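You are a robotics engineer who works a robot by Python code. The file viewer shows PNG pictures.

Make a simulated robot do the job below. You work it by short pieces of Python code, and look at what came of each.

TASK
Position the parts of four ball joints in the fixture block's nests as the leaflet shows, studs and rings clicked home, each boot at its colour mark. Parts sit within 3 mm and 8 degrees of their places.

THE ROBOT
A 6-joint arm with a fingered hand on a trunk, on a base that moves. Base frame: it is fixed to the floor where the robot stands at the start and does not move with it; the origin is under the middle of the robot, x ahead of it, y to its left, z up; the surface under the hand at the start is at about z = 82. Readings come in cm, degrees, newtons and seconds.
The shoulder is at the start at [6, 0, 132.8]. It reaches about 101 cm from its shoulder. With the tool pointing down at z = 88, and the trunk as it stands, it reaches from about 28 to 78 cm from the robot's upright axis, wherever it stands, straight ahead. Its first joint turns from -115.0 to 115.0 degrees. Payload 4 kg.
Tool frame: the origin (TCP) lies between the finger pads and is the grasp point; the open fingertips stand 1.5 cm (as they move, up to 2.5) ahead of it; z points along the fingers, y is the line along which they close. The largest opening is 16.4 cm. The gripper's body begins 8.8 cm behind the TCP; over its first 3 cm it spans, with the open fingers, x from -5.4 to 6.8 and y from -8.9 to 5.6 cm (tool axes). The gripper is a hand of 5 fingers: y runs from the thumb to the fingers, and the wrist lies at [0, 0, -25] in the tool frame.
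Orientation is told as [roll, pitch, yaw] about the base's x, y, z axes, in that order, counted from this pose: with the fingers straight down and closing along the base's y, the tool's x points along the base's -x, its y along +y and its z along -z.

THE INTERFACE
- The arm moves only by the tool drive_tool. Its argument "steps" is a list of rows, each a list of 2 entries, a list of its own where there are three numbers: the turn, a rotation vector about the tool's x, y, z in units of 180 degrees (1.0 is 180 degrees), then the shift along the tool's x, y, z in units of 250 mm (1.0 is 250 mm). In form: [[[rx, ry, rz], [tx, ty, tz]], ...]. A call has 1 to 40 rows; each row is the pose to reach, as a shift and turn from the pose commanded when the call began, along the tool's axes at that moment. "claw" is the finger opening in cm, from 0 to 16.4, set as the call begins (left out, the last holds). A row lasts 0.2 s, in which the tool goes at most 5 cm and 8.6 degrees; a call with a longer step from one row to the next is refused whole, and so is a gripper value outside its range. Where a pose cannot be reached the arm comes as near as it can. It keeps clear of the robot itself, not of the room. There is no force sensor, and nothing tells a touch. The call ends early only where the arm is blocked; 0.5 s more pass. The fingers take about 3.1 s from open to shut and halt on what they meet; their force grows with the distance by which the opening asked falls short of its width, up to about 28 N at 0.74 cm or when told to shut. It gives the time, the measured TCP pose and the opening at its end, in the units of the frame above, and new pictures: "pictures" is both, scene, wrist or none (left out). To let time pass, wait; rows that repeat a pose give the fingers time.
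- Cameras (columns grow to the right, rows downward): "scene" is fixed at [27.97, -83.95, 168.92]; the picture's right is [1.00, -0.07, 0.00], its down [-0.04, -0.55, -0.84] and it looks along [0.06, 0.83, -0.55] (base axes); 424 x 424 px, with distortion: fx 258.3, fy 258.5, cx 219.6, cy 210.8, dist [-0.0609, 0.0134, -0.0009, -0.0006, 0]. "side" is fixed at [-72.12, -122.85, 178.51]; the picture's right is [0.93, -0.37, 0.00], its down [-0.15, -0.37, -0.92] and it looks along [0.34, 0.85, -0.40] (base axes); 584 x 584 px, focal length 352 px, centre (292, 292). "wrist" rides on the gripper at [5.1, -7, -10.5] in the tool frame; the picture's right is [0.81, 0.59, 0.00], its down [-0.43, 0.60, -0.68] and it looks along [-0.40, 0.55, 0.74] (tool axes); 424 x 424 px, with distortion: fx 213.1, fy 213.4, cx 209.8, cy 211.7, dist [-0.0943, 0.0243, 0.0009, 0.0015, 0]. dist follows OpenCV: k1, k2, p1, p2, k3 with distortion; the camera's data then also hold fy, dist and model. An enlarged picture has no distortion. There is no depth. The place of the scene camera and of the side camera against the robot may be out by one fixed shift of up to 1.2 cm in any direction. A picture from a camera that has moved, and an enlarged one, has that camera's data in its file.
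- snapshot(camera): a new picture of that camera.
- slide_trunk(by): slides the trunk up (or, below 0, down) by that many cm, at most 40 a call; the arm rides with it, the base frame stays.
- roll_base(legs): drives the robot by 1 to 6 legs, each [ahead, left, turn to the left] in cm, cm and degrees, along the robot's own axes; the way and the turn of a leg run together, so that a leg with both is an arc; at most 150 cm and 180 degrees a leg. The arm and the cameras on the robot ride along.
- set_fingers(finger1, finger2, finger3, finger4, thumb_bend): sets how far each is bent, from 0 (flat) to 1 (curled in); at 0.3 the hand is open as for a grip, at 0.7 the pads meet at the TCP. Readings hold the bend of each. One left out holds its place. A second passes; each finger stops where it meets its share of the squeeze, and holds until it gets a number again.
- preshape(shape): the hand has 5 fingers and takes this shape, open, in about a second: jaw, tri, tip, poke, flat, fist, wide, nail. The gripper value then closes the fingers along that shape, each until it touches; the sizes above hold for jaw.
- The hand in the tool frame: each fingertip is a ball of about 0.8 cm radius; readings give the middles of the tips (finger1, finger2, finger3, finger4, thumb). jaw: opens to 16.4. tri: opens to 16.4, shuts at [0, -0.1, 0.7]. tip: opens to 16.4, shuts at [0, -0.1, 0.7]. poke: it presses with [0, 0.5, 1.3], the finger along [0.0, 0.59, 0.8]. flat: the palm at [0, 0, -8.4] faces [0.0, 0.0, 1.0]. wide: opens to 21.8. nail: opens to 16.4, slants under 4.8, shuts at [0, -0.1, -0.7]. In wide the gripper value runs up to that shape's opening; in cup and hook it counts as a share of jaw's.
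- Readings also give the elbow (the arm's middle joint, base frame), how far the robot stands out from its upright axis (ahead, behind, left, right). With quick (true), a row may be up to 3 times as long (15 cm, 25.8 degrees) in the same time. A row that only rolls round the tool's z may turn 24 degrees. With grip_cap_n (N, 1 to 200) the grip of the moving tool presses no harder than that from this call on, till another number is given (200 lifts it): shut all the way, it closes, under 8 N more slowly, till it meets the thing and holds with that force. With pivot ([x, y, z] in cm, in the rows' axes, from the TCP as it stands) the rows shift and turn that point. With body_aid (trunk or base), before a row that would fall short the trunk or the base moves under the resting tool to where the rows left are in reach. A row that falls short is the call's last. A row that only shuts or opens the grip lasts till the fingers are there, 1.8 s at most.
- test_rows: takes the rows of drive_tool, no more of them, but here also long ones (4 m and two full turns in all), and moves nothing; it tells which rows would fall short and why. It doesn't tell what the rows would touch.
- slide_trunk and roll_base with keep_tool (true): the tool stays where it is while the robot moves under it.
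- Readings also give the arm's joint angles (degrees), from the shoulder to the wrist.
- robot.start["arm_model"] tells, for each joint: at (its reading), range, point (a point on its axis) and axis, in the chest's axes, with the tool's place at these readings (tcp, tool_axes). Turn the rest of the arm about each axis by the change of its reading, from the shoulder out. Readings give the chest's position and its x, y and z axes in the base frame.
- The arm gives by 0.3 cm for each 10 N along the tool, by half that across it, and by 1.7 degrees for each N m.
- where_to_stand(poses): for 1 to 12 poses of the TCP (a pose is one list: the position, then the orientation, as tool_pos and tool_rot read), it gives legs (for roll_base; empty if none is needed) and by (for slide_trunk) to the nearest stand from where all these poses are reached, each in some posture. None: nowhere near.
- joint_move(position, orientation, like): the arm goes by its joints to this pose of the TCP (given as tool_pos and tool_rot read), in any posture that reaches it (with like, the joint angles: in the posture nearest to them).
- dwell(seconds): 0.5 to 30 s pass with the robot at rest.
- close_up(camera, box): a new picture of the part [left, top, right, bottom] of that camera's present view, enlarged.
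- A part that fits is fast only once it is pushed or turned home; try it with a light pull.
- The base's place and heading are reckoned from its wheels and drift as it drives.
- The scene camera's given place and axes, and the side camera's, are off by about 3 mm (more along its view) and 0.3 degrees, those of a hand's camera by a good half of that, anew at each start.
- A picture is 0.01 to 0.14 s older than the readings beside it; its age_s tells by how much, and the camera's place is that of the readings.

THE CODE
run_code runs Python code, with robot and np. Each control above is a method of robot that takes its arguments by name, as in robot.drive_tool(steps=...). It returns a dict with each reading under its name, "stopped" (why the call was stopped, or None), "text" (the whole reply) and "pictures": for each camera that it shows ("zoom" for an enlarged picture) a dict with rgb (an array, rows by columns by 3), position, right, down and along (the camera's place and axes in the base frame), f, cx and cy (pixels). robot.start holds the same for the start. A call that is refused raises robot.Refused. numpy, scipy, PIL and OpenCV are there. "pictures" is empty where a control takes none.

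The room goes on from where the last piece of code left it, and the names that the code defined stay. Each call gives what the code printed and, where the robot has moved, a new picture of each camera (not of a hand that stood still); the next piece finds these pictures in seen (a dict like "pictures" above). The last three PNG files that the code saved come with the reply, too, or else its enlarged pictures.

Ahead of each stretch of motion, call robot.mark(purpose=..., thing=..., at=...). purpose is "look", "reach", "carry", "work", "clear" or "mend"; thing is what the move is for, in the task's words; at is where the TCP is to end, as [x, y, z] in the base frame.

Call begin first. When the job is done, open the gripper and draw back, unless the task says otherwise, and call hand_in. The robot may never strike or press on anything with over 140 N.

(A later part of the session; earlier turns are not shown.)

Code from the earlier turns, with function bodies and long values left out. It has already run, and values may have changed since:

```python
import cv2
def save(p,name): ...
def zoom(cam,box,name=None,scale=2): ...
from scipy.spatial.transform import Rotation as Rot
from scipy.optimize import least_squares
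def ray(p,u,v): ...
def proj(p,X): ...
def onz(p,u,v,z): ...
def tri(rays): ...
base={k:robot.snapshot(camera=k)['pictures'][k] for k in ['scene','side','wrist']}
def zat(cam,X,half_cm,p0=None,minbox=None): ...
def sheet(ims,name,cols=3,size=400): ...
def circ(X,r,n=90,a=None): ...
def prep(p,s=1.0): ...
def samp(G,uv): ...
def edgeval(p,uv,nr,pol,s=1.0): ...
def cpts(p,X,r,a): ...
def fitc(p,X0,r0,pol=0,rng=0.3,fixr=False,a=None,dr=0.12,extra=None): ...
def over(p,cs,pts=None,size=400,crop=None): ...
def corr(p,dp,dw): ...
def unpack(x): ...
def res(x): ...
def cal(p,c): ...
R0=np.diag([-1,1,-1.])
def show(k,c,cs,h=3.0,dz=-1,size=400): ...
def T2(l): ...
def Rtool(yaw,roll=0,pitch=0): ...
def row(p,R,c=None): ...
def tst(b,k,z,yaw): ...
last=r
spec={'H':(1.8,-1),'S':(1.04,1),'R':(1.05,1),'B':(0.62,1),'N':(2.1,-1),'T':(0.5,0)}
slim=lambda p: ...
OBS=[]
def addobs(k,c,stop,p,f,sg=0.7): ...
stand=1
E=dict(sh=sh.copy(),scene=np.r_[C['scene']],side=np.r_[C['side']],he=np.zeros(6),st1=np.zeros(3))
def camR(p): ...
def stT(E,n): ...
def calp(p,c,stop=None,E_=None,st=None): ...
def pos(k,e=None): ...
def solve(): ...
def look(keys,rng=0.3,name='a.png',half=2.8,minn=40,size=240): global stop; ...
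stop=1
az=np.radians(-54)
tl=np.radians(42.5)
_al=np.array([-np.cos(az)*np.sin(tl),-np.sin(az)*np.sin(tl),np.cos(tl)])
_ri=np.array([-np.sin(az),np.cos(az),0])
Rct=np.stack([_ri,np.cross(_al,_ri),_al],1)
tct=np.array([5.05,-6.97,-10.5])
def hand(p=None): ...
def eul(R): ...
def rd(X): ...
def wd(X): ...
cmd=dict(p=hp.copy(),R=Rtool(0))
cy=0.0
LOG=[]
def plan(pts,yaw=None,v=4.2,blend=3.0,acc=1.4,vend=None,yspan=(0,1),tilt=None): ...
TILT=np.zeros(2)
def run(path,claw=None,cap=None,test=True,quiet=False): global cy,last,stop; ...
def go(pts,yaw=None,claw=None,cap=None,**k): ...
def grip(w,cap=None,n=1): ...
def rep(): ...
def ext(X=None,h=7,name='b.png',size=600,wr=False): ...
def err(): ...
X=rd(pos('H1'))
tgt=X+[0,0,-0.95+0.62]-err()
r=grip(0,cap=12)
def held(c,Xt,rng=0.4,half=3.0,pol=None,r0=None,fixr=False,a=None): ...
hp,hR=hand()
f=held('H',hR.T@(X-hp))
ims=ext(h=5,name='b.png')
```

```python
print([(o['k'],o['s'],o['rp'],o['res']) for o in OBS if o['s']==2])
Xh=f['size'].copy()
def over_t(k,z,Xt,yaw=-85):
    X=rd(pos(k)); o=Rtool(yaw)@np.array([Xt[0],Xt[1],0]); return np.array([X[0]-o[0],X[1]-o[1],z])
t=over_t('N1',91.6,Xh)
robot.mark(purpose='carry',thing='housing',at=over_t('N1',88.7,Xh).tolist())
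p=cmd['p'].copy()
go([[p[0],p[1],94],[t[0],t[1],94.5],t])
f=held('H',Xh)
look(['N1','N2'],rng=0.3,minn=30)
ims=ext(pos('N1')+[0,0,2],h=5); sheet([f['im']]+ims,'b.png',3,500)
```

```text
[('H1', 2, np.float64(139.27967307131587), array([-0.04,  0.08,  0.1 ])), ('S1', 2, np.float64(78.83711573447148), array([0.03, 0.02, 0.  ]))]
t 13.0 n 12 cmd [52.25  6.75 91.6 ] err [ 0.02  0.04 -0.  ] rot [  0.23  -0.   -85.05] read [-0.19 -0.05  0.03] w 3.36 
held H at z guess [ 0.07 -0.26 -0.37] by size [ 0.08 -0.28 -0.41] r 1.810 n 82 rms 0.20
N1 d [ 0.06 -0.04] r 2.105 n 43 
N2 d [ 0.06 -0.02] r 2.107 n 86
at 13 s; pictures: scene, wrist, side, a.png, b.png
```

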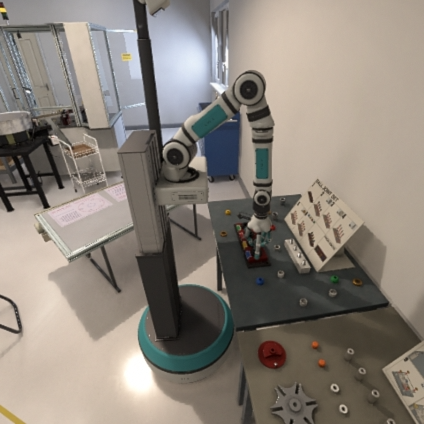

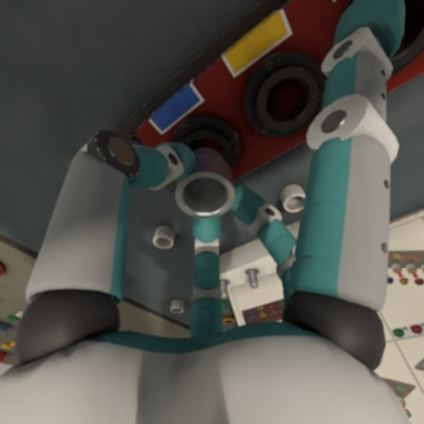

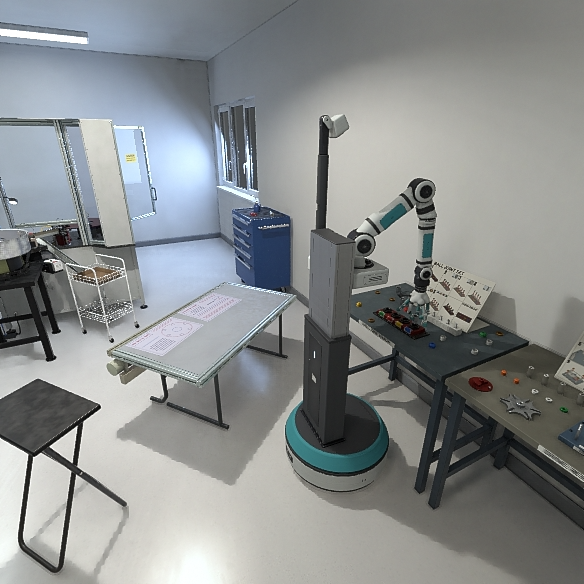

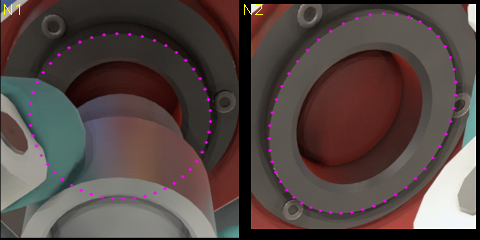

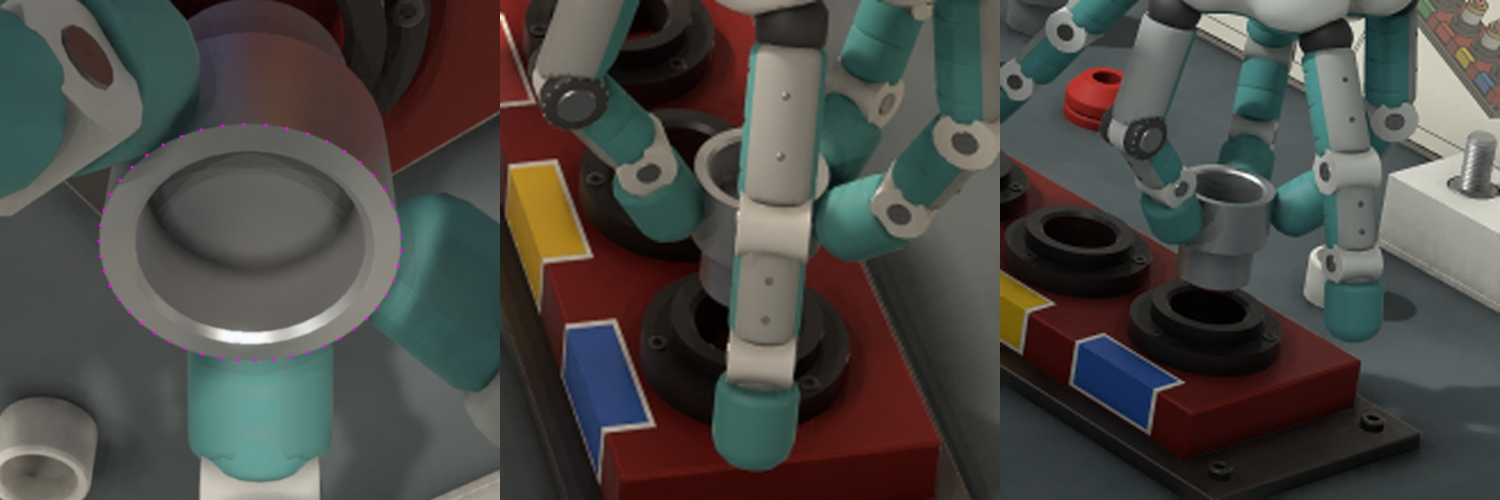

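```python
solve(); rep()
def neararc(q,X,w=60,n=40):
    d=q['position']-X; a0=np.arctan2(d[1],d[0]); return a0+np.radians(np.linspace(-w,w,n))
def tiltcheck(c,Xt,low,half=4.2):
    """low: (radius, depth under the rim) of a lower edge"""
    f=held(c,Xt); hp,hR=hand(); top=hp+hR@f['size']
    p0=robot.snapshot(camera='wrist')['pictures']['wrist']; q0=calp(p0,'wrist',None,st=0)
    B=top-[0,0,low[1]]; q=calp(zat('wrist',(top+B)/2,half*0.8,q0),'wrist',None,st=0)
    g=fitc(q,B,low[0],0,rng=0.2,fixr=True,a=neararc(q,B,55))
    print('low edge offset',g['X'][:2]-B[:2],'n',g['n'],'tilt deg',np.degrees((g['X'][:2]-B[:2])/low[1]))
    f['im2']=over(q,[(top,E['c'+c][1]),(g['X'],low[0])],size=500,crop=((top+B)/2,half*0.8)); f['top']=top; f['low']=g['X']
    return f
f=tiltcheck('H',Xh,(1.4,4.0))
print(f['top'],rd(pos('N1')))
q=calp(zat('side',pos('N1')+[0,0,2],3),'side'); T=wd(f['top'])
sheet([f['im2'],over(q,[(T,1.8),(T-[0,0,2.2],1.8),(T-[0,0,4],1.4),(pos('N1'),2.1)],size=500,crop=(T-[0,0,2.5],4))],'a.png',2,500)
```

```text
{'sh': array([0.4 , 0.06, 0.23]), 'scene': array([ 0.1 ,  0.24, -0.05, -0.02,  0.13,  0.2 ]), 'side': array([-0.  , -0.23,  0.1 , -0.04, -0.15, -0.21]), 'he': array([ 0.21,  0.15,  0.16, -0.14, -0.08,  0.21]), 'st1': array([-0.33, -0.42, -0.  ]), 'cH': array([86.14,  1.8 ]), 'cS': array([83.96,  1.03]), 'cR': array([83.1 ,  1.06]), 'cB': array([84.05,  0.62]), 'cN': array([86.73,  2.1 ]), 'cT': array([87.94,  0.49])}
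n [-0.02  0.01 -0.01  0.    0.01  0.  ] []
held H at z guess [ 0.06 -0.28 -0.37] by size [ 0.08 -0.3  -0.41] r 1.809 n 82 rms 0.23
low edge offset [ 0.07 -0.06] n 36 tilt deg [ 0.95 -0.82]
[51.95  6.85 92.01] [51.95  6.79 86.73]
at 13 s; pictures: a.png
```

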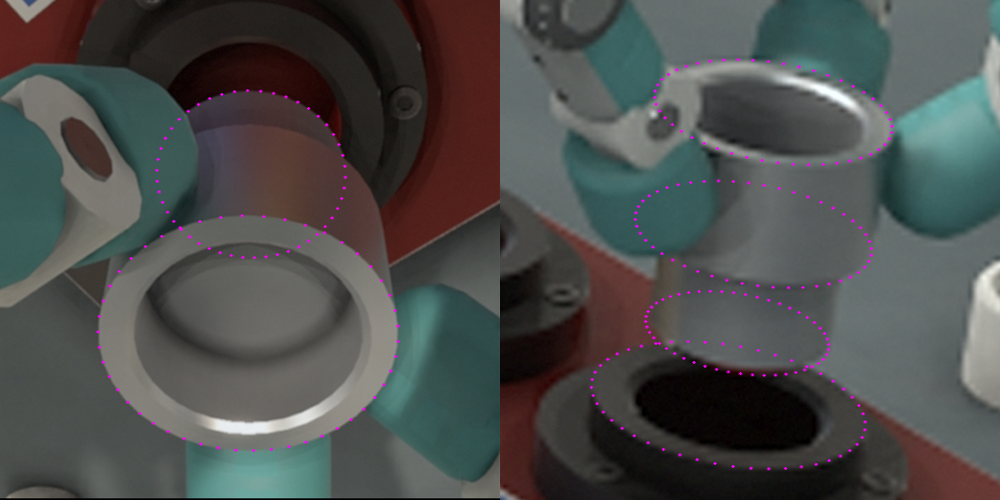

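```python
d=rd(pos('N1'))+[0,0,2.2]-f['top']; p=cmd['p'].copy()
go([p+[d[0],d[1],-0.7],p+d+[0,0,-0.03]],v=0.8,blend=0.3)
f=held('H',Xh); hp,hR=hand(); print(hp+hR@f['size'],rd(pos('N1')))
ims=ext(pos('N1')+[0,0,1],h=5); sheet([f['im']]+ims,'b.png',3,500)
```

```text
t 14.6 n 6 cmd [52.25  6.7  88.49] err [-0.12  0.02  0.24] rot [  0.06  -0.04 -85.06] read [-0.08 -0.1  -0.11] w 3.44 
held H at z guess [ 0.05 -0.24 -0.37] by size [ 0.11 -0.32 -0.49] r 1.824 n 87 rms 0.24
[51.81  6.79 89.22] [51.95  6.79 86.73]
at 15 s; pictures: scene, wrist, side, b.png
```

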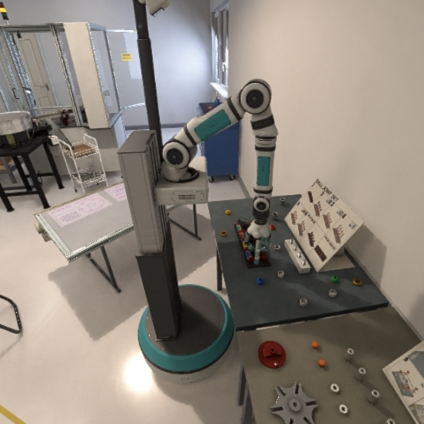

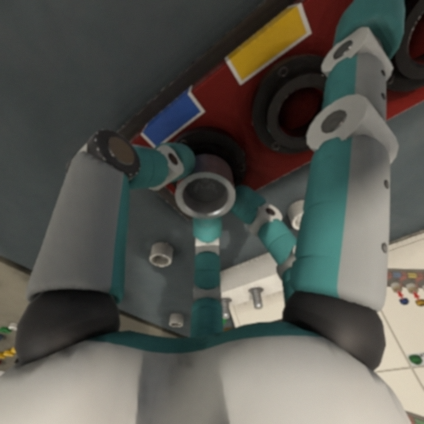

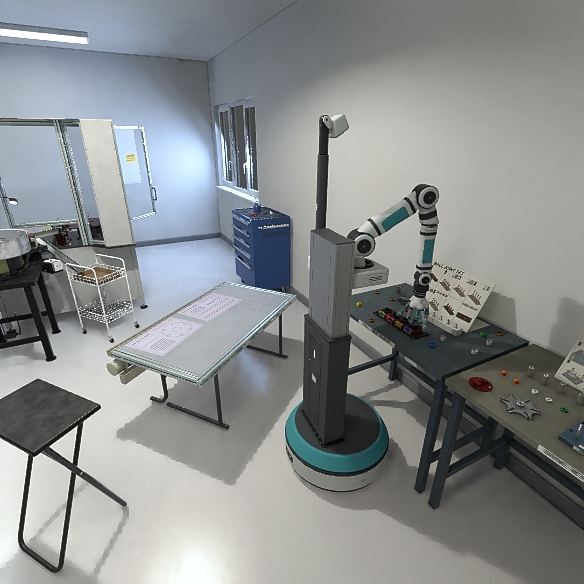

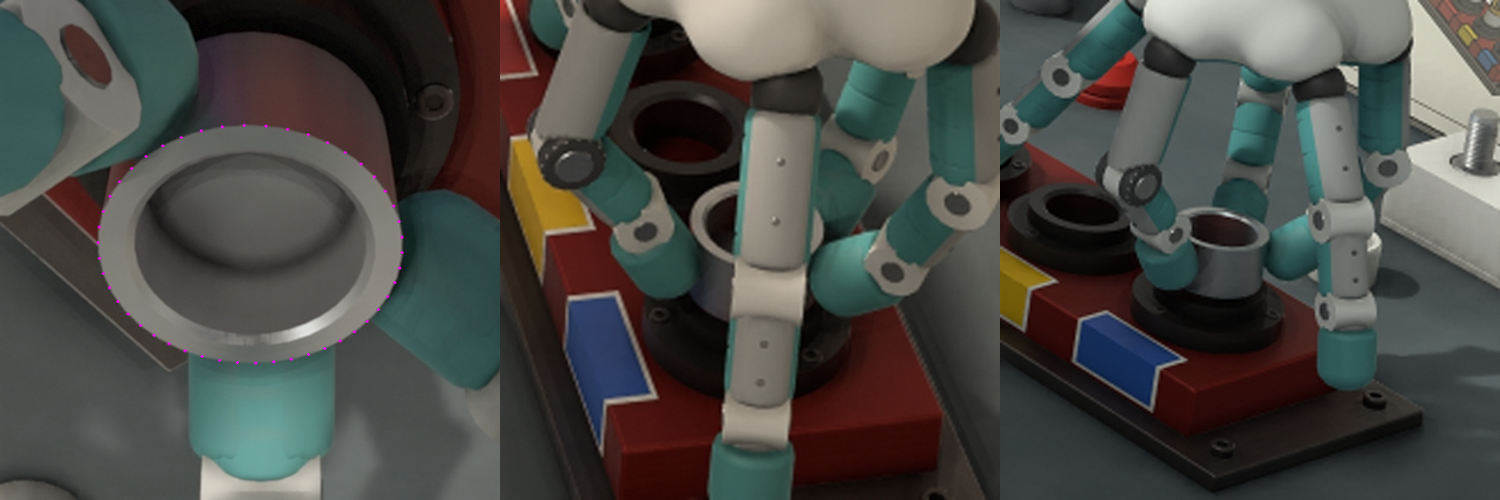

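```python
robot.mark(purpose='clear',thing='housing',at=(cmd['p']+[0,0,5]).tolist())
grip(5.8)
X=rd(pos('H2')); p=cmd['p'].copy()
robot.mark(purpose='reach',thing='housing',at=[X[0],X[1],85.8])
go([[p[0],p[1],95],[X[0],X[1],94],[X[0],X[1],89.5]])
look(['H2','R2','H3','H4'],rng=0.3); solve(); rep()
spec['G']=(1.8,-1); E['cG']=np.array([89.1,1.8])
def extlook(keys,name='b.png',rng=0.3,cs=('scene','side'),add=True):
    ims=[]; out={}
    for k in keys:
        rs=[]
        for c in cs:
            X=pos(k); z=zat(c,X,3.2,calp(base[c],c)); q=calp(z,c); r0,pol=E['c'+k[0]][1],spec[k[0]][1]
            f=fitc(q,X,r0,pol if c!='side' or pol>0 else 0,rng=rng,dr=0.03)
            ok=f['n']>=50 and abs(f['r']-r0)<0.05
            print(k,c,'d',f['X'][:2]-X[:2],'r %.3f n %d'%(f['r'],f['n']),'' if ok else 'REJ')
            if ok:
                rs.append(ray(q,*proj(q,f['X'])))
                if add: OBS.append(dict(k=k,c=c,s=stop,p=slim(z),uv=proj(q,f['X']),rp=q['f']*f['r']/((f['X']-q['position'])@q['along']),sg=0.8))
            im=over(q,[(f['X'],f['r'])],size=300,crop=(X-[0,0,1],3.5)); cv2.putText(im,k+('' if ok else ' REJ'),(2,14),0,.5,(255,255,0)); ims.append(im)
    sheet(ims,name,min(4,len(ims)),300)
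E['pG1']=E['pN1'].copy(); extlook(['G1'],add=False)
```

```text
t 16.2 n 1 cmd [52.25  6.7  88.49] err [-0.09 -0.2   0.08] rot [  0.08  -0.01 -85.15] read [-0.06  0.06 -0.05] w 5.77 
t 20.0 n 14 cmd [68.42 37.51 89.5 ] err [-0.17 -0.16  0.1 ] rot [  0.19  -0.   -85.1 ] read [-0.13  0.05 -0.13] w 5.74 
H2 d [-0.02 -0.07] r 1.818 n 90 
R2 d [-0.04 -0.01] r 1.080 n 87 
H3 out of view
H4 d [-0.03 -0.27] r 1.797 n 0 REJ
{'sh': array([0.48, 0.12, 0.19]), 'scene': array([ 0.05,  0.25, -0.05, -0.01,  0.13,  0.22]), 'side': array([ 0.07, -0.22,  0.1 , -0.04, -0.15, -0.18]), 'he': array([ 0.22,  0.16,  0.17, -0.15, -0.06,  0.2 ]), 'st1': array([-0.34, -0.44, -0.01]), 'cH': array([86.2,  1.8]), 'cS': array([84.02,  1.03]), 'cR': array([83.15,  1.06]), 'cB': array([84.11,  0.62]), 'cN': array([86.78,  2.1 ]), 'cT': array([88.  ,  0.49])}
n [ 0.01 -0.   -0.05  0.   -0.   -0.01] []
G1 scene d [0.03 0.07] r 1.812 n 88 
G1 side d [0.14 0.08] r 1.806 n 89
at 20 s; pictures: scene, wrist, side, a.png, b.png
```

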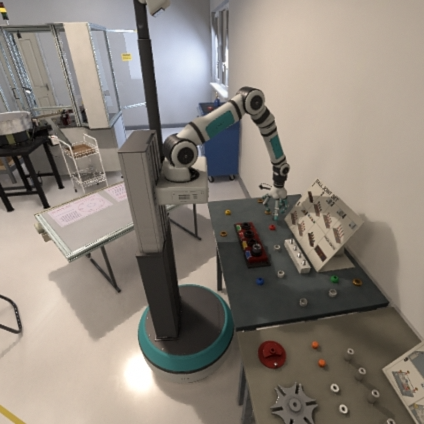

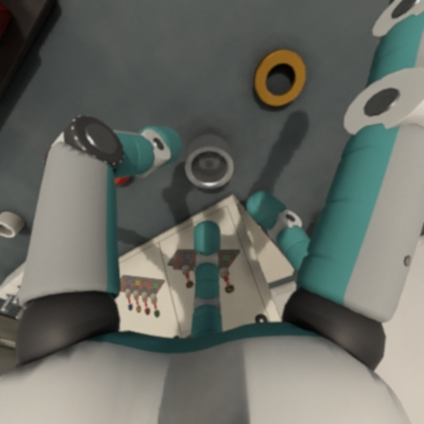

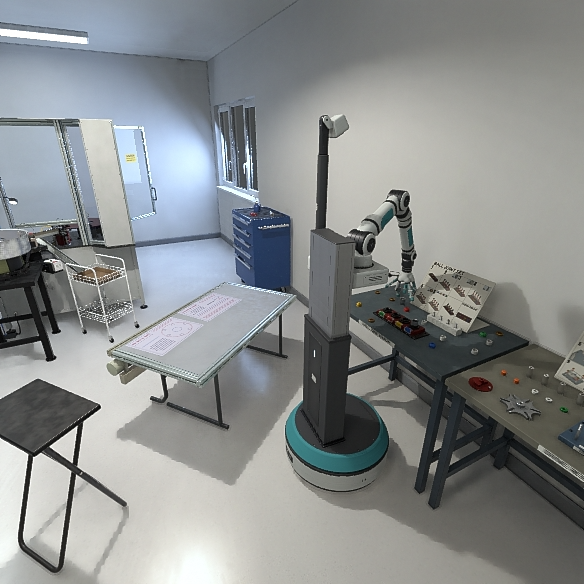

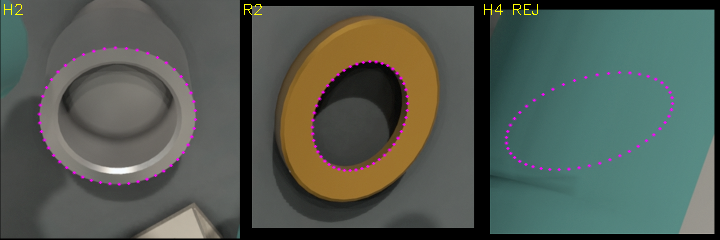

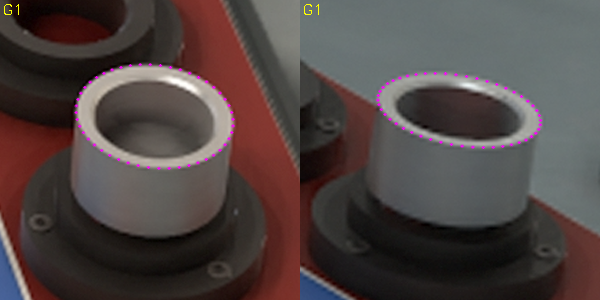

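```python
E['cG'][0]=89.18
def pick(k,depth,thing,cap=12,off=(0,0)):
    X=rd(pos(k)); tgt=X+[0,0,-depth+0.62]-err()-Rtool(cy)@np.array([off[0],off[1],0])
    robot.mark(purpose='reach',thing=thing,at=tgt.tolist())
    h=cmd['p'][2]-tgt[2]
    go([tgt+[0,0,h*0.55],tgt],v=2.2)
    r=grip(0,cap=cap); print(r['fingertips'])
    hp,hR=hand(); f=held(k[0],hR.T@(X-hp)); return f
f=pick('H2',0.95,'housing',off=(0,-0.15)); Xh=f['size'].copy()
assert 3.2<last['width']<3.8 and f['n']>60
t=over_t('N2',91.2,Xh); p=cmd['p'].copy()
robot.mark(purpose='carry',thing='housing',at=over_t('N2',88.8,Xh).tolist())
go([[p[0],p[1],94.5],[t[0],t[1],95],t])
look(['N2','N3'],rng=0.3,minn=30); solve()
f=tiltcheck('H',Xh,(1.33,4.0)); print(f['top'],rd(pos('N2')))
sheet([f['im2'],zat('side',pos('N2')+[0,0,2],4)],'b.png',2,500)
```

```text
t 21.1 n 4 cmd [68.69 37.65 85.77] err [-0.14  0.01 -0.02] rot [  0.07   0.05 -84.96] read [-0.12 -0.01 -0.09] w 5.74 
t 22.6 n 1 cmd [68.69 37.65 85.77] err [-0.13  0.03  0.  ] rot [  0.12   0.07 -84.96] read [-0.12 -0.02 -0.09] w 3.07 
[[11.19, -3.62, -1.07], [1.29, 1.69, 0.7], [-1.36, 2.05, 0.67], [-11.02, -3.51, -0.88], [0.05, -2.64, 0.72]]
held H at z guess [-0.22 -0.21 -0.43] by size [-0.21 -0.22 -0.45] r 1.804 n 89 rms 0.22
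Traceback (most recent call last):
  File "code22", line 11, in <module>
    assert 3.2<last['width']<3.8 and f['n']>60
           ^^^^^^^^^^^^^^^^^^^^^^^^^^^^^^^^^^^
AssertionError
at 23 s; pictures: scene, wrist, side, 260_zoom.png
```

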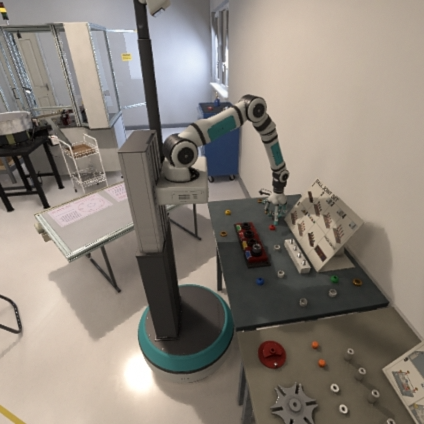

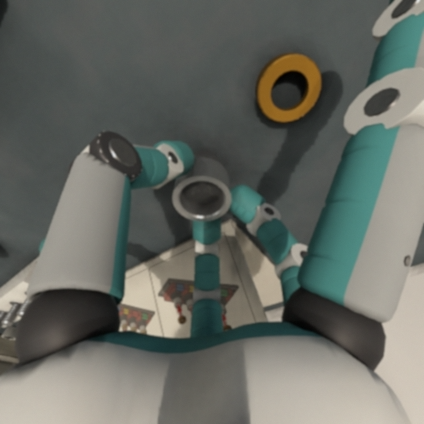

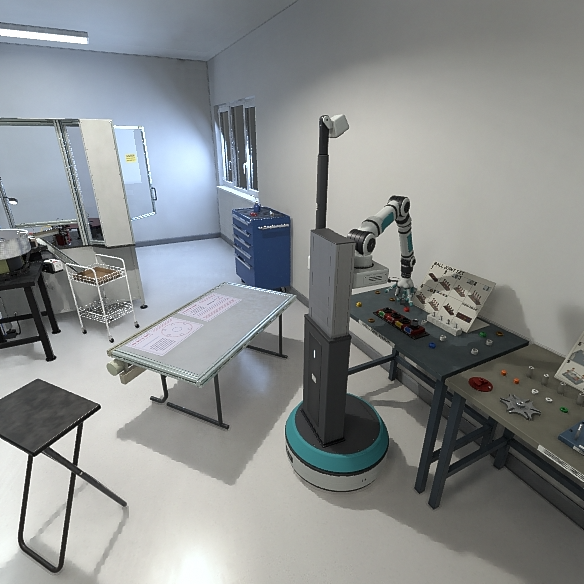

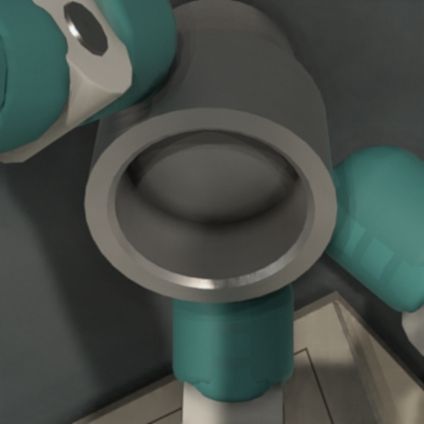

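```python
t=over_t('N2',91.2,Xh); p=cmd['p'].copy()
robot.mark(purpose='carry',thing='housing',at=over_t('N2',88.8,Xh).tolist())
go([[p[0],p[1],94.0],[t[0],t[1],94.5],t])
look(['N2','N3'],rng=0.3,minn=30); solve()
f=tiltcheck('H',Xh,(1.33,4.0)); print(f['top'],rd(pos('N2')))
sheet([f['im2'],zat('side',pos('N2')+[0,0,2],4)],'b.png',2,500)
```

```text
t 25.4 n 12 cmd [51.51 13.98 91.2 ] err [ 0.08 -0.24 -0.01] rot [  0.05  -0.01 -85.14] read [-0.19 -0.03 -0.04] w 3.07 
N2 d [ 0.04 -0.05] r 2.103 n 43 
N3 d [ 0.04 -0.04] r 2.101 n 86 
held H at z guess [-0.24 -0.19 -0.45] by size [-0.26 -0.17 -0.42] r 1.795 n 39 rms 1.09
low edge offset [-0.03  0.13] n 27 tilt deg [-0.41  1.82]
[51.45 13.47 91.61] [51.31 13.74 86.79]
at 25 s; pictures: scene, wrist, side, a.png, b.png
```

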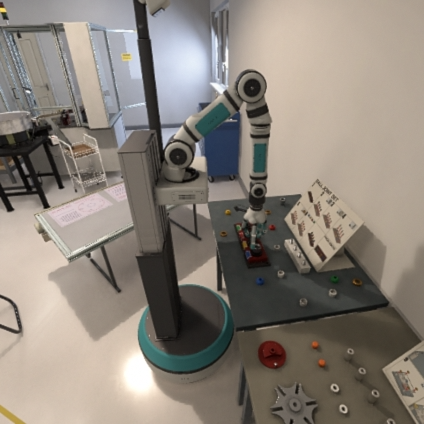

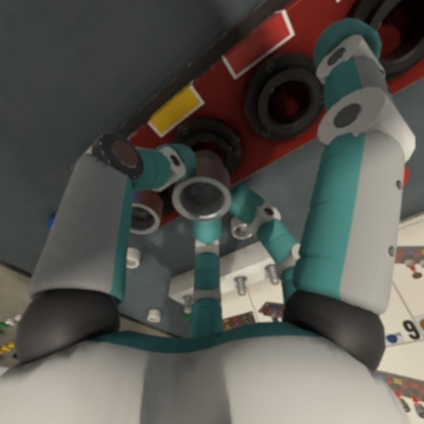

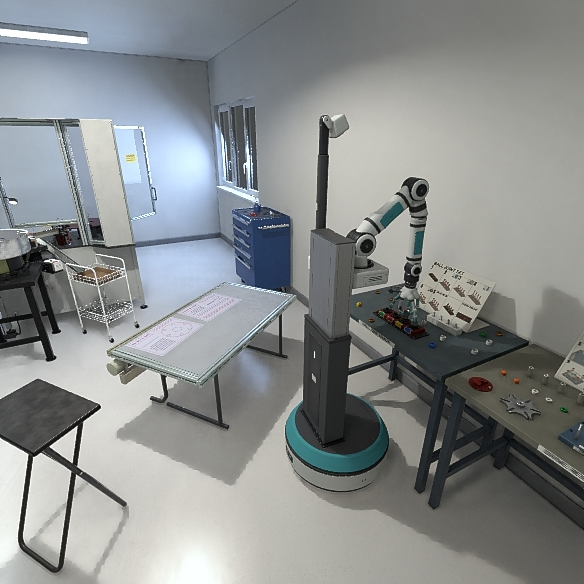

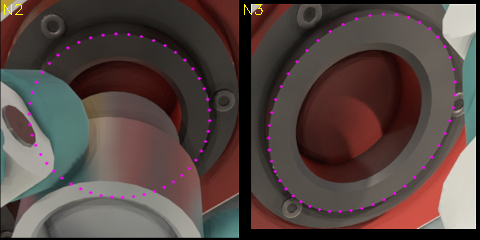

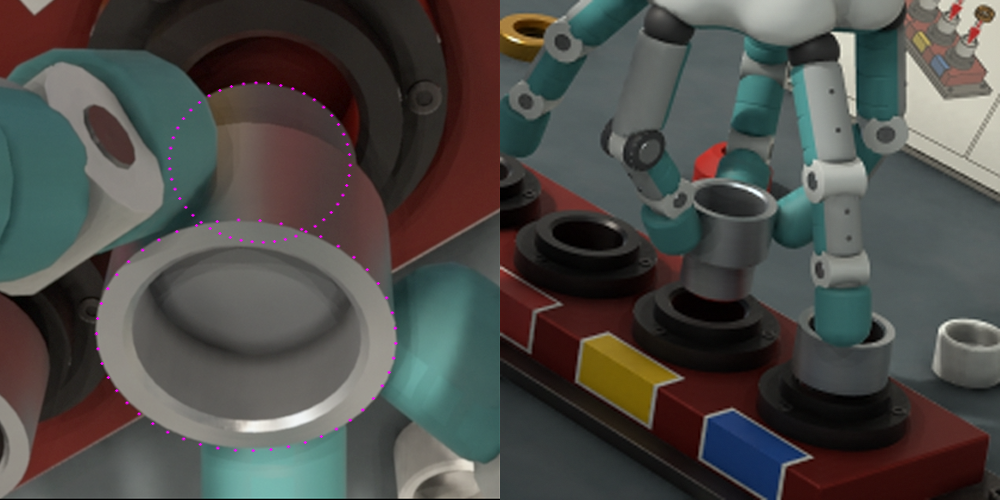

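```python
def model_pts(q,X,tx,ty,model):
    """points and outward picture normals of a turned part; model rows: ('c',r,z,arc,pol) or ('s',r,z0,z1,pol)"""
    R=Rot.from_rotvec([tx,ty,0]).as_matrix(); cl=R.T@(q['position']-X); a0=np.arctan2(cl[1],cl[0]); U=[];N=[];PL=[]
    for m in model:
        if m[0]=='c':
            _,r,z,arc,pol=m; a=a0+np.radians(np.linspace(arc[0],arc[1],max(8,int((arc[1]-arc[0])/4)),endpoint=False))
            u=proj(q,X+circ([0,0,z],r,a=a)@R.T); t=proj(q,X+circ([0,0,z],r,a=a+1e-3)@R.T)-u; c=proj(q,X+R@[0,0,z])
            n=np.stack([t[:,1],-t[:,0]],-1); n/=np.linalg.norm(n,axis=1)[:,None]; n*=np.sign(((u-c)*n).sum(1))[:,None]
            U.append(u);N.append(n);PL.append(np.full(len(u),pol))
        else:
            _,r,z0,z1,pol=m; b=np.arccos(r/np.hypot(cl[0],cl[1])); zs=np.linspace(z0,z1,14)
            for s in(1,-1):
                L=np.stack([np.full(14,r*np.cos(a0+s*b)),np.full(14,r*np.sin(a0+s*b)),zs],-1); u=proj(q,X+L@R.T); t=u[-1]-u[0]; n=np.array([t[1],-t[0]])/np.linalg.norm(t)
                n*=np.sign((u[0]-proj(q,X+R@[0,0,z0]))@n); U.append(u);N.append(np.tile(n,(14,1)));PL.append(np.full(14,pol))
    return np.concatenate(U),np.concatenate(N),np.concatenate(PL)
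def fitpose(qs,X,models,t0=(0,0),ws=(7,5,3,2.5),tsig=0.06,zsig=0.5):
    x=np.r_[X,t0]; x0=x.copy()
    for w in ws:
        D=[]
        for q,model in zip(qs,models):
            u,n,pl=model_pts(q,x[:3],x[3],x[4],model); t=np.arange(-w,w+.01,.25); U=u[:,None]+t[None,:,None]*n[:,None]; nb=np.broadcast_to(n[:,None],U.shape)
            Ev=np.where(pl[:,None]==0,edgeval(q,U,nb,0),np.where(pl[:,None]>0,edgeval(q,U,nb,1),edgeval(q,U,nb,-1)))
            j=Ev.argmax(1); ok=(j>0)&(j<len(t)-1)&(Ev.max(1)>0.7); D.append((U[np.arange(len(u)),j],ok))
        def res(y):
            r=[]
            for q,model,(pts,ok) in zip(qs,models,D):
                u,n,_=model_pts(q,y[:3],y[3],y[4],model); r.append(((pts-u)*n).sum(1)[ok])
            return np.concatenate(r+[y[3:]/tsig*0.5,[(y[2]-x0[2])/zsig*0.5]])
        o=least_squares(res,x,loss='cauchy',f_scale=max(0.6,w/4),x_scale=[1,1,1,.3,.3]); x=o.x
    ax=Rot.from_rotvec([x[3],x[4],0]).apply([0,0,1])
    return dict(X=x[:3],t=x[3:],ax=ax,n=int((abs(o.fun)<1).sum()),N=sum(len(d[1]) for d in D),rms=float(np.median(abs(o.fun))))
def overm(q,g,model,crop,size=500):
    u,_,_=model_pts(q,g['X'],*g['t'],model); W=2*crop[1]*q['f']/((crop[0]-q['position'])@q['along']); c=proj(q,crop[0]); k=size/W
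    im=over(q,[],size=size,crop=crop)
    for v in (u-(c-W/2))*k: cv2.circle(im,(int(v[0]*16),int(v[1]*16)),14,(255,0,255),-1,cv2.LINE_AA,4)
    return im
FULL=(0,360)
MOD={'H':([('c',1.8,0,FULL,-1),('c',1.8,-2.2,(-60,60),0),('c',1.35,-4.0,(-50,50),0),('s',1.8,-0.3,-2.1,0)],4.0)}
def heldpose(c,Xt,half=None):
    model,L=MOD[c]; p0=robot.snapshot(camera='wrist')['pictures']['wrist']; hp,hR=hand(p0); q0=calp(p0,'wrist',None,st=0)
    X=hp+hR@np.asarray(Xt,float); M=X-[0,0,L*0.4]; half=half or max(2.6,L*0.8)
    q=calp(zat('wrist',M,half,q0),'wrist',None,st=0)
    m=model[0]; f=fitc(q,X,m[1],m[4],rng=0.35,dr=0.04); X=q['position']+(f['X']-q['position'])*m[1]/f['r']
    g=fitpose([q],X,[model]); g['tool']=hR.T@(g['X']-hp); g['bot']=g['X']-g['ax']*L; g['im']=overm(q,g,model,(M,half)); g['q']=q
    print('held',c,'top',g['X'],'tool',g['tool'],'lean deg',np.degrees(g['ax'][:2]),'bottom',g['bot'],'n %d/%d rms %.2f'%(g['n'],g['N'],g['rms']))
    return g
g=heldpose('H',Xh); sheet([g['im']],'a.png',1,600); print(rd(pos('N2')))
```

```text
held H top [51.42 13.47 91.64] tool [-0.25 -0.19 -0.45] lean deg [-0.04 -2.  ] bottom [51.42 13.61 87.64] n 132/173 rms 0.28
[51.31 13.74 86.79]
at 25 s; pictures: a.png
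```

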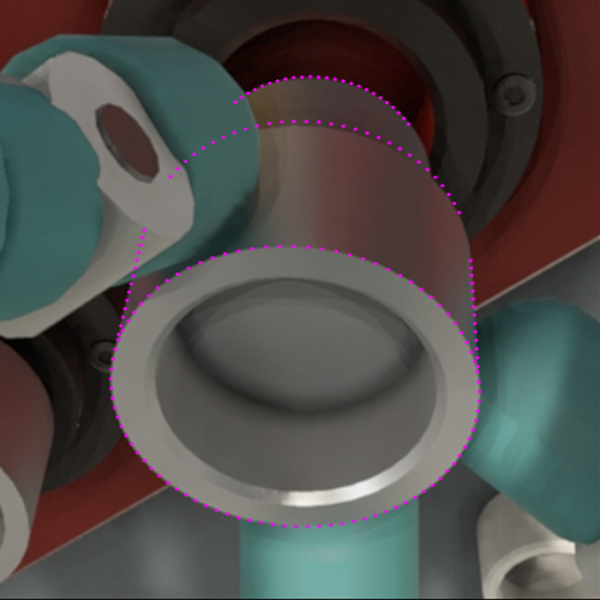

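```python
def seat(g,k,ztop,aim=0.75,v=0.8,first=0.5,extra=0.03):
    A=g['X']*(1-aim)+g['bot']*aim; T=rd(pos(k)); d=np.r_[T[:2]-A[:2],ztop-g['X'][2]-extra]; p=cmd['p'].copy(); print('shift',d)
    go([p+[d[0],d[1],-first],p+d],v=v,blend=0.3)
seat(g,'N2',E['cG'][0])
g=heldpose('H',g['tool']); sheet([g['im'],zat('side',pos('N2')+[0,0,2],4)],'a.png',2,500)
```

```text
shift [-0.11  0.16 -2.49]
t 26.7 n 5 cmd [51.4  14.14 88.71] err [-0.05 -0.14  0.2 ] rot [  0.16  -0.29 -85.07] read [-0.23  0.02 -0.14] w 3.08 
held H top [51.23 13.72 89.36] tool [-0.27 -0.14 -0.44] lean deg [-0.81  0.46] bottom [51.29 13.69 85.36] n 107/173 rms 0.52
at 27 s; pictures: scene, wrist, side, a.png
```

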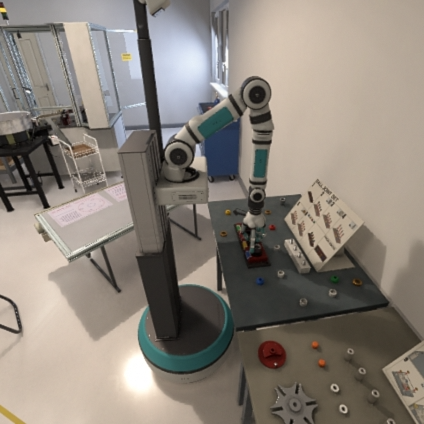

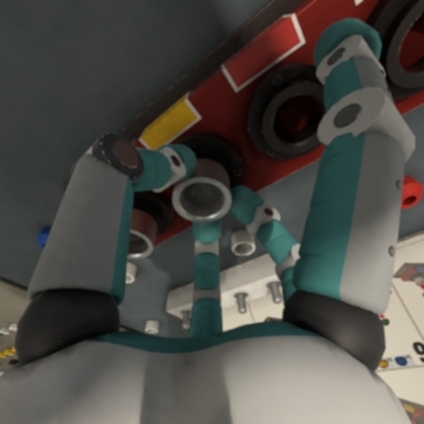

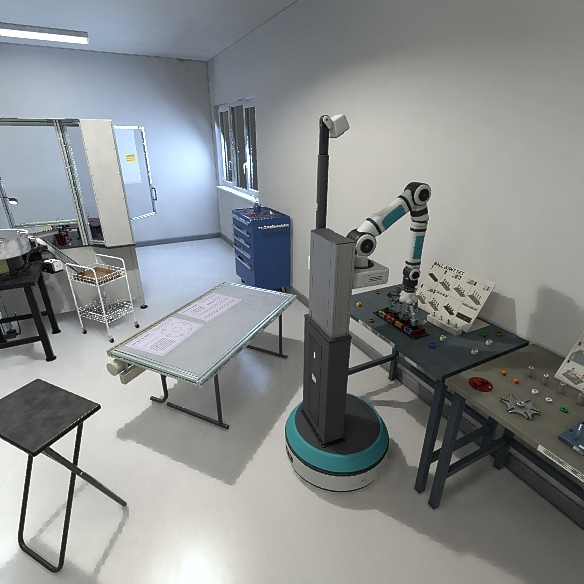

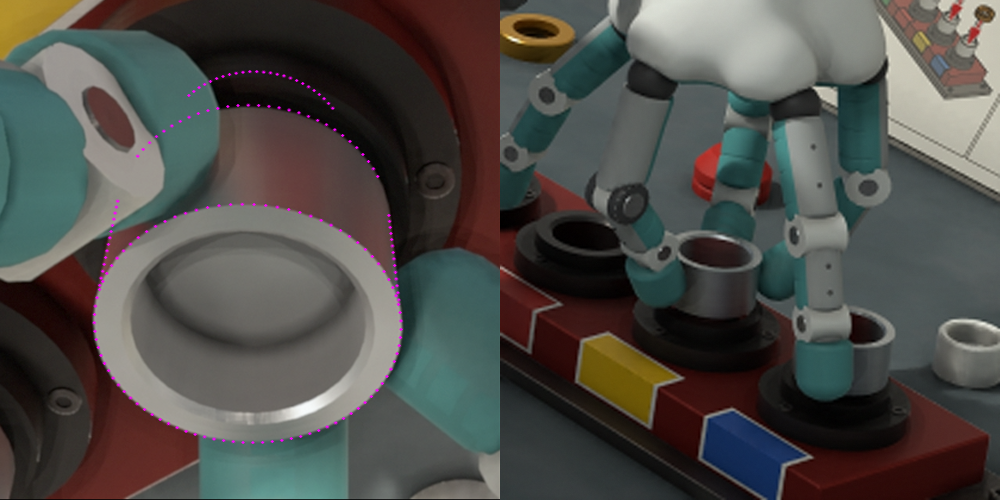

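```python
robot.mark(purpose='clear',thing='housing',at=(cmd['p']+[0,0,5]).tolist())
grip(5.8)
X=rd(pos('H3')); p=cmd['p'].copy()
robot.mark(purpose='reach',thing='housing',at=[X[0],X[1],85.8])
go([[p[0],p[1],95],[X[0],X[1],94],[X[0],X[1],89.5]])
look(['H3','H4'],rng=0.3); solve(); rep()
E['pG2']=E['pN2'].copy(); extlook(['G1','G2'],add=False)
ext(h=16,name='c.png')
```

```text
t 28.4 n 1 cmd [51.4  14.14 88.71] err [-0.11 -0.16  0.07] rot [  0.08  -0.13 -85.11] read [-0.22  0.03 -0.04] w 5.79 
t 32.1 n 16 cmd [77.34 53.19 89.5 ] err [-0.32 -0.03  0.02] rot [  0.04  -0.06 -85.05] read [-0.15 -0.14  0.  ] w 5.79 
H3 d [ 0.05 -0.  ] r 1.813 n 90 
H4 d [ 0.09 -0.09] r 1.814 n 90 
{'sh': array([0.51, 0.13, 0.17]), 'scene': array([ 0.03,  0.25, -0.06,  0.  ,  0.13,  0.22]), 'side': array([ 0.09, -0.21,  0.1 , -0.03, -0.15, -0.18]), 'he': array([ 0.21,  0.15,  0.16, -0.15, -0.05,  0.2 ]), 'st1': array([-0.35, -0.45, -0.01]), 'cH': array([86.23,  1.8 ]), 'cS': array([84.05,  1.03]), 'cR': array([83.18,  1.06]), 'cB': array([84.14,  0.62]), 'cN': array([86.81,  2.1 ]), 'cT': array([88.02,  0.49]), 'cG': array([89.18,  1.8 ])}
n [-0.   -0.01 -0.06  0.01  0.02 -0.  ] []
G1 scene d [ 0.01 -0.  ] r 1.811 n 87 
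G1 side d [ 0.06 -0.01] r 1.801 n 88 
G2 scene d [-0.04  0.08] r 1.817 n 88 
G2 side d [0.01 0.07] r 1.802 n 89
at 32 s; pictures: scene, wrist, side, a.png, b.png, c.png
```

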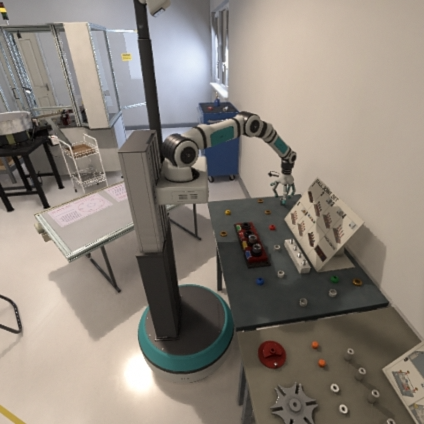

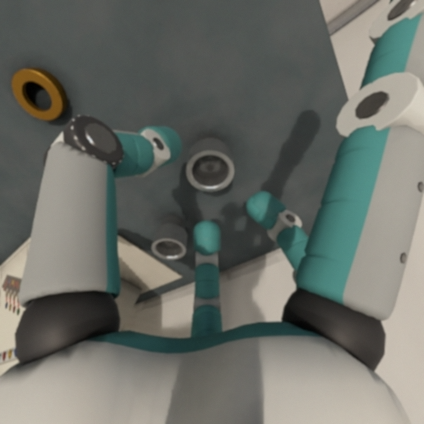

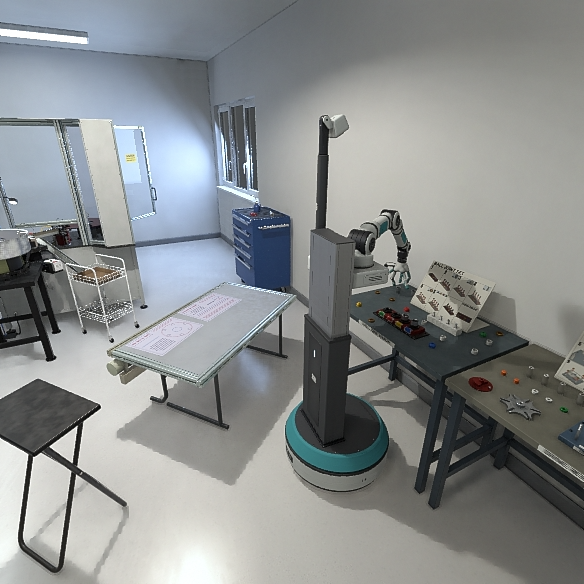

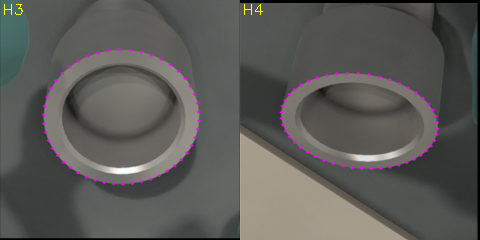

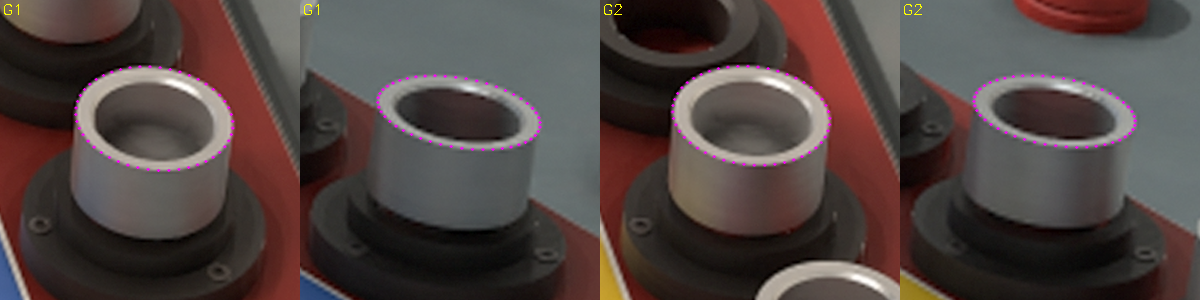

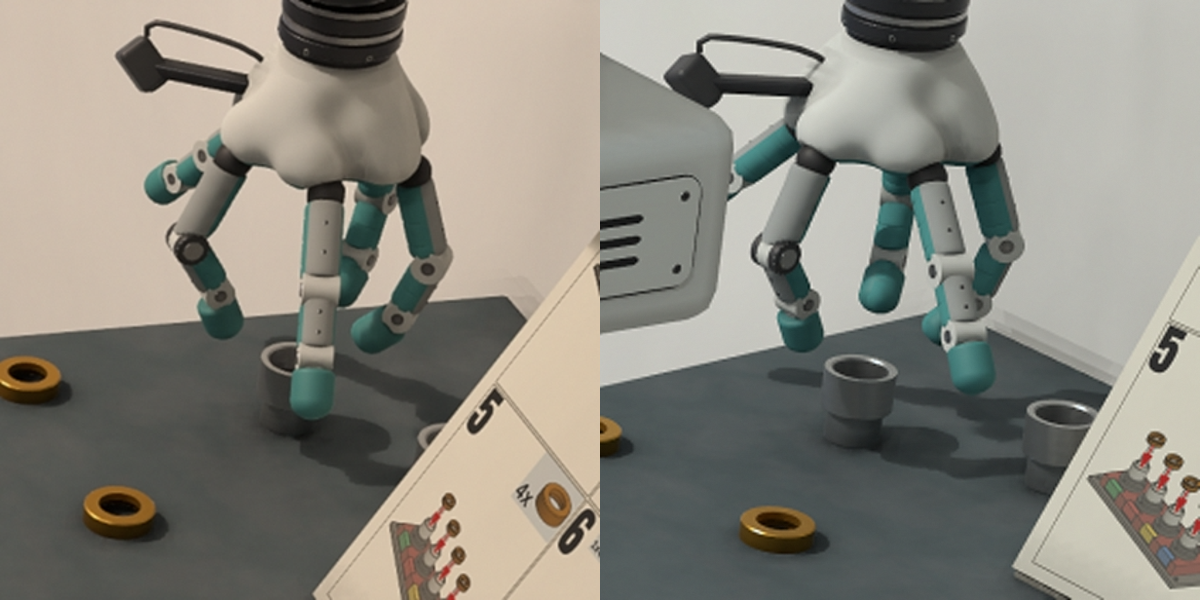

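```python
f=pick('H3',0.95,'housing',off=(0,-0.1)); Xh=f['size'].copy()
assert 2.8<last['width']<3.9 and f['n']>50
t=over_t('N3',91.2,Xh); p=cmd['p'].copy()
robot.mark(purpose='carry',thing='housing',at=over_t('N3',88.8,Xh).tolist())
go([[p[0],p[1],94.0],[t[0],t[1],94.5],t])
look(['N3','N4','G2','S4'],rng=0.3,minn=30); solve()
g=heldpose('H',Xh); print(rd(pos('N3')))
sheet([g['im'],zat('side',pos('N3')+[0,0,2],4)],'b.png',2,500)
```

```text
t 33.2 n 4 cmd [77.77 53.24 85.88] err [-0.27  0.04  0.03] rot [  0.11  -0.06 -85.1 ] read [-0.1  -0.11  0.03] w 5.79 
t 35.8 n 1 cmd [77.77 53.24 85.88] err [-0.28  0.06  0.07] rot [  0.14  -0.04 -85.1 ] read [-0.09 -0.11  0.03] w 3.32 
[[9.91, -3.19, 0.05], [1.29, 1.72, 0.65], [-1.3, 1.84, 0.64], [-9.26, -3.0, 0.36], [0.01, -2.5, 0.61]]
held H at z guess [-0.04 -0.13 -0.28] by size [-0.   -0.17 -0.35] r 1.814 n 83 rms 0.21
t 40.1 n 16 cmd [50.86 20.73 91.2 ] err [-0.14  0.07  0.26] rot [  0.12  -0.05 -85.07] read [-0.18 -0.04 -0.07] w 3.32 
N3 d [-0.09  0.05] r 2.096 n 44 
N4 d [-0.08  0.07] r 2.101 n 86 
G2 d [-0.09  0.  ] r 1.819 n 57 
S4 d [-0.03  0.08] r 1.071 n 22 REJ
held H top [50.58 20.79 91.8 ] tool [ 0.   -0.13 -0.34] lean deg [0.15 0.29] bottom [50.57 20.77 87.8 ] n 128/173 rms 0.26
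[50.68 20.73 86.8 ]
at 40 s; pictures: scene, wrist, side, a.png, b.png
```

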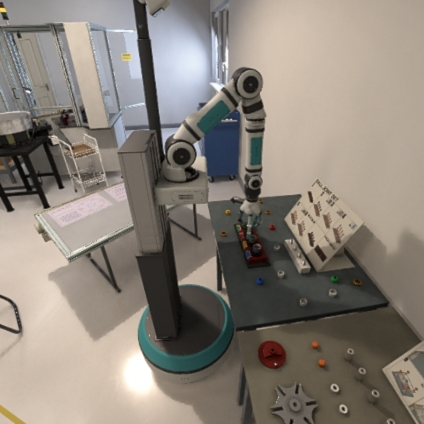

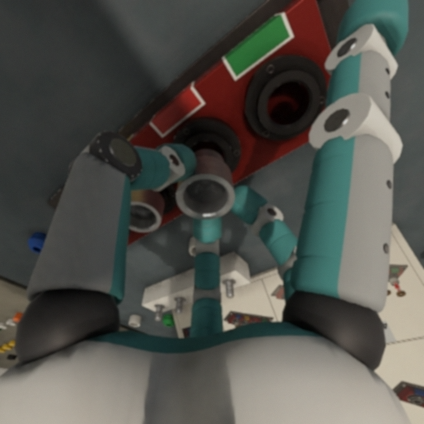

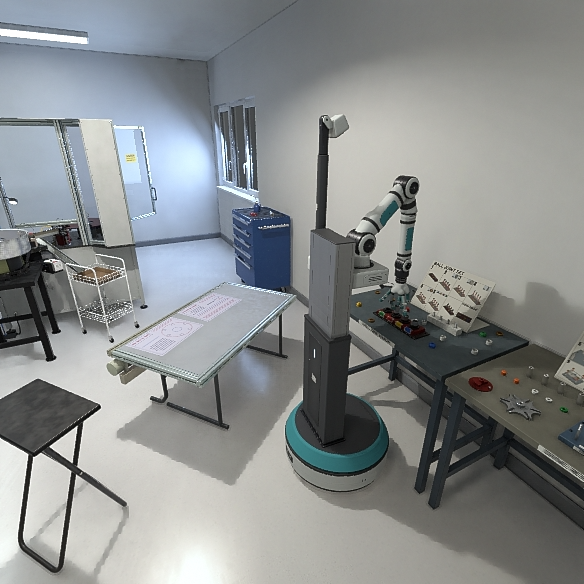

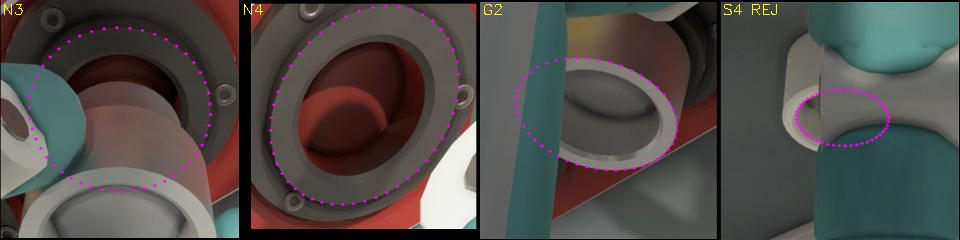

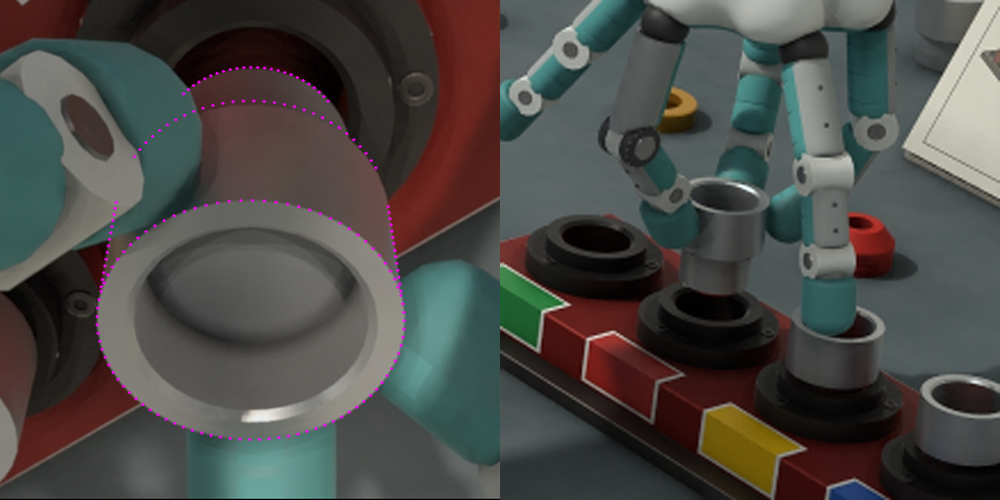

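```python
print(last['fingertips'],last['bend'])
seat(g,'N3',E['cG'][0])
g=heldpose('H',g['tool']); sheet([g['im'],zat('side',pos('N3')+[0,0,2],4)],'a.png',2,500); print(last['fingertips'],last['bend'])
```

```text
[[9.91, -3.19, 0.05], [1.29, 1.72, 0.65], [-1.3, 1.84, 0.64], [-8.92, -2.97, 0.43], [-0.02, -2.44, 0.57]] [0.17, 0.63, 0.63, 0.27, 0.61]
shift [ 0.11 -0.05 -2.64]
t 41.5 n 5 cmd [50.96 20.68 88.56] err [-0.21  0.04  0.23] rot [  0.17  -0.08 -85.04] read [-0.06 -0.02  0.01] w 3.32 
held H top [50.61 20.74 89.19] tool [ 0.03 -0.14 -0.4 ] lean deg [0.13 0.03] bottom [50.6  20.74 85.19] n 125/173 rms 0.23
[[9.91, -3.19, 0.05], [1.29, 1.72, 0.65], [-1.17, 1.83, 0.6], [-8.92, -2.97, 0.43], [-0.02, -2.44, 0.57]] [0.17, 0.63, 0.63, 0.27, 0.61]
at 41 s; pictures: scene, wrist, side, a.png
```

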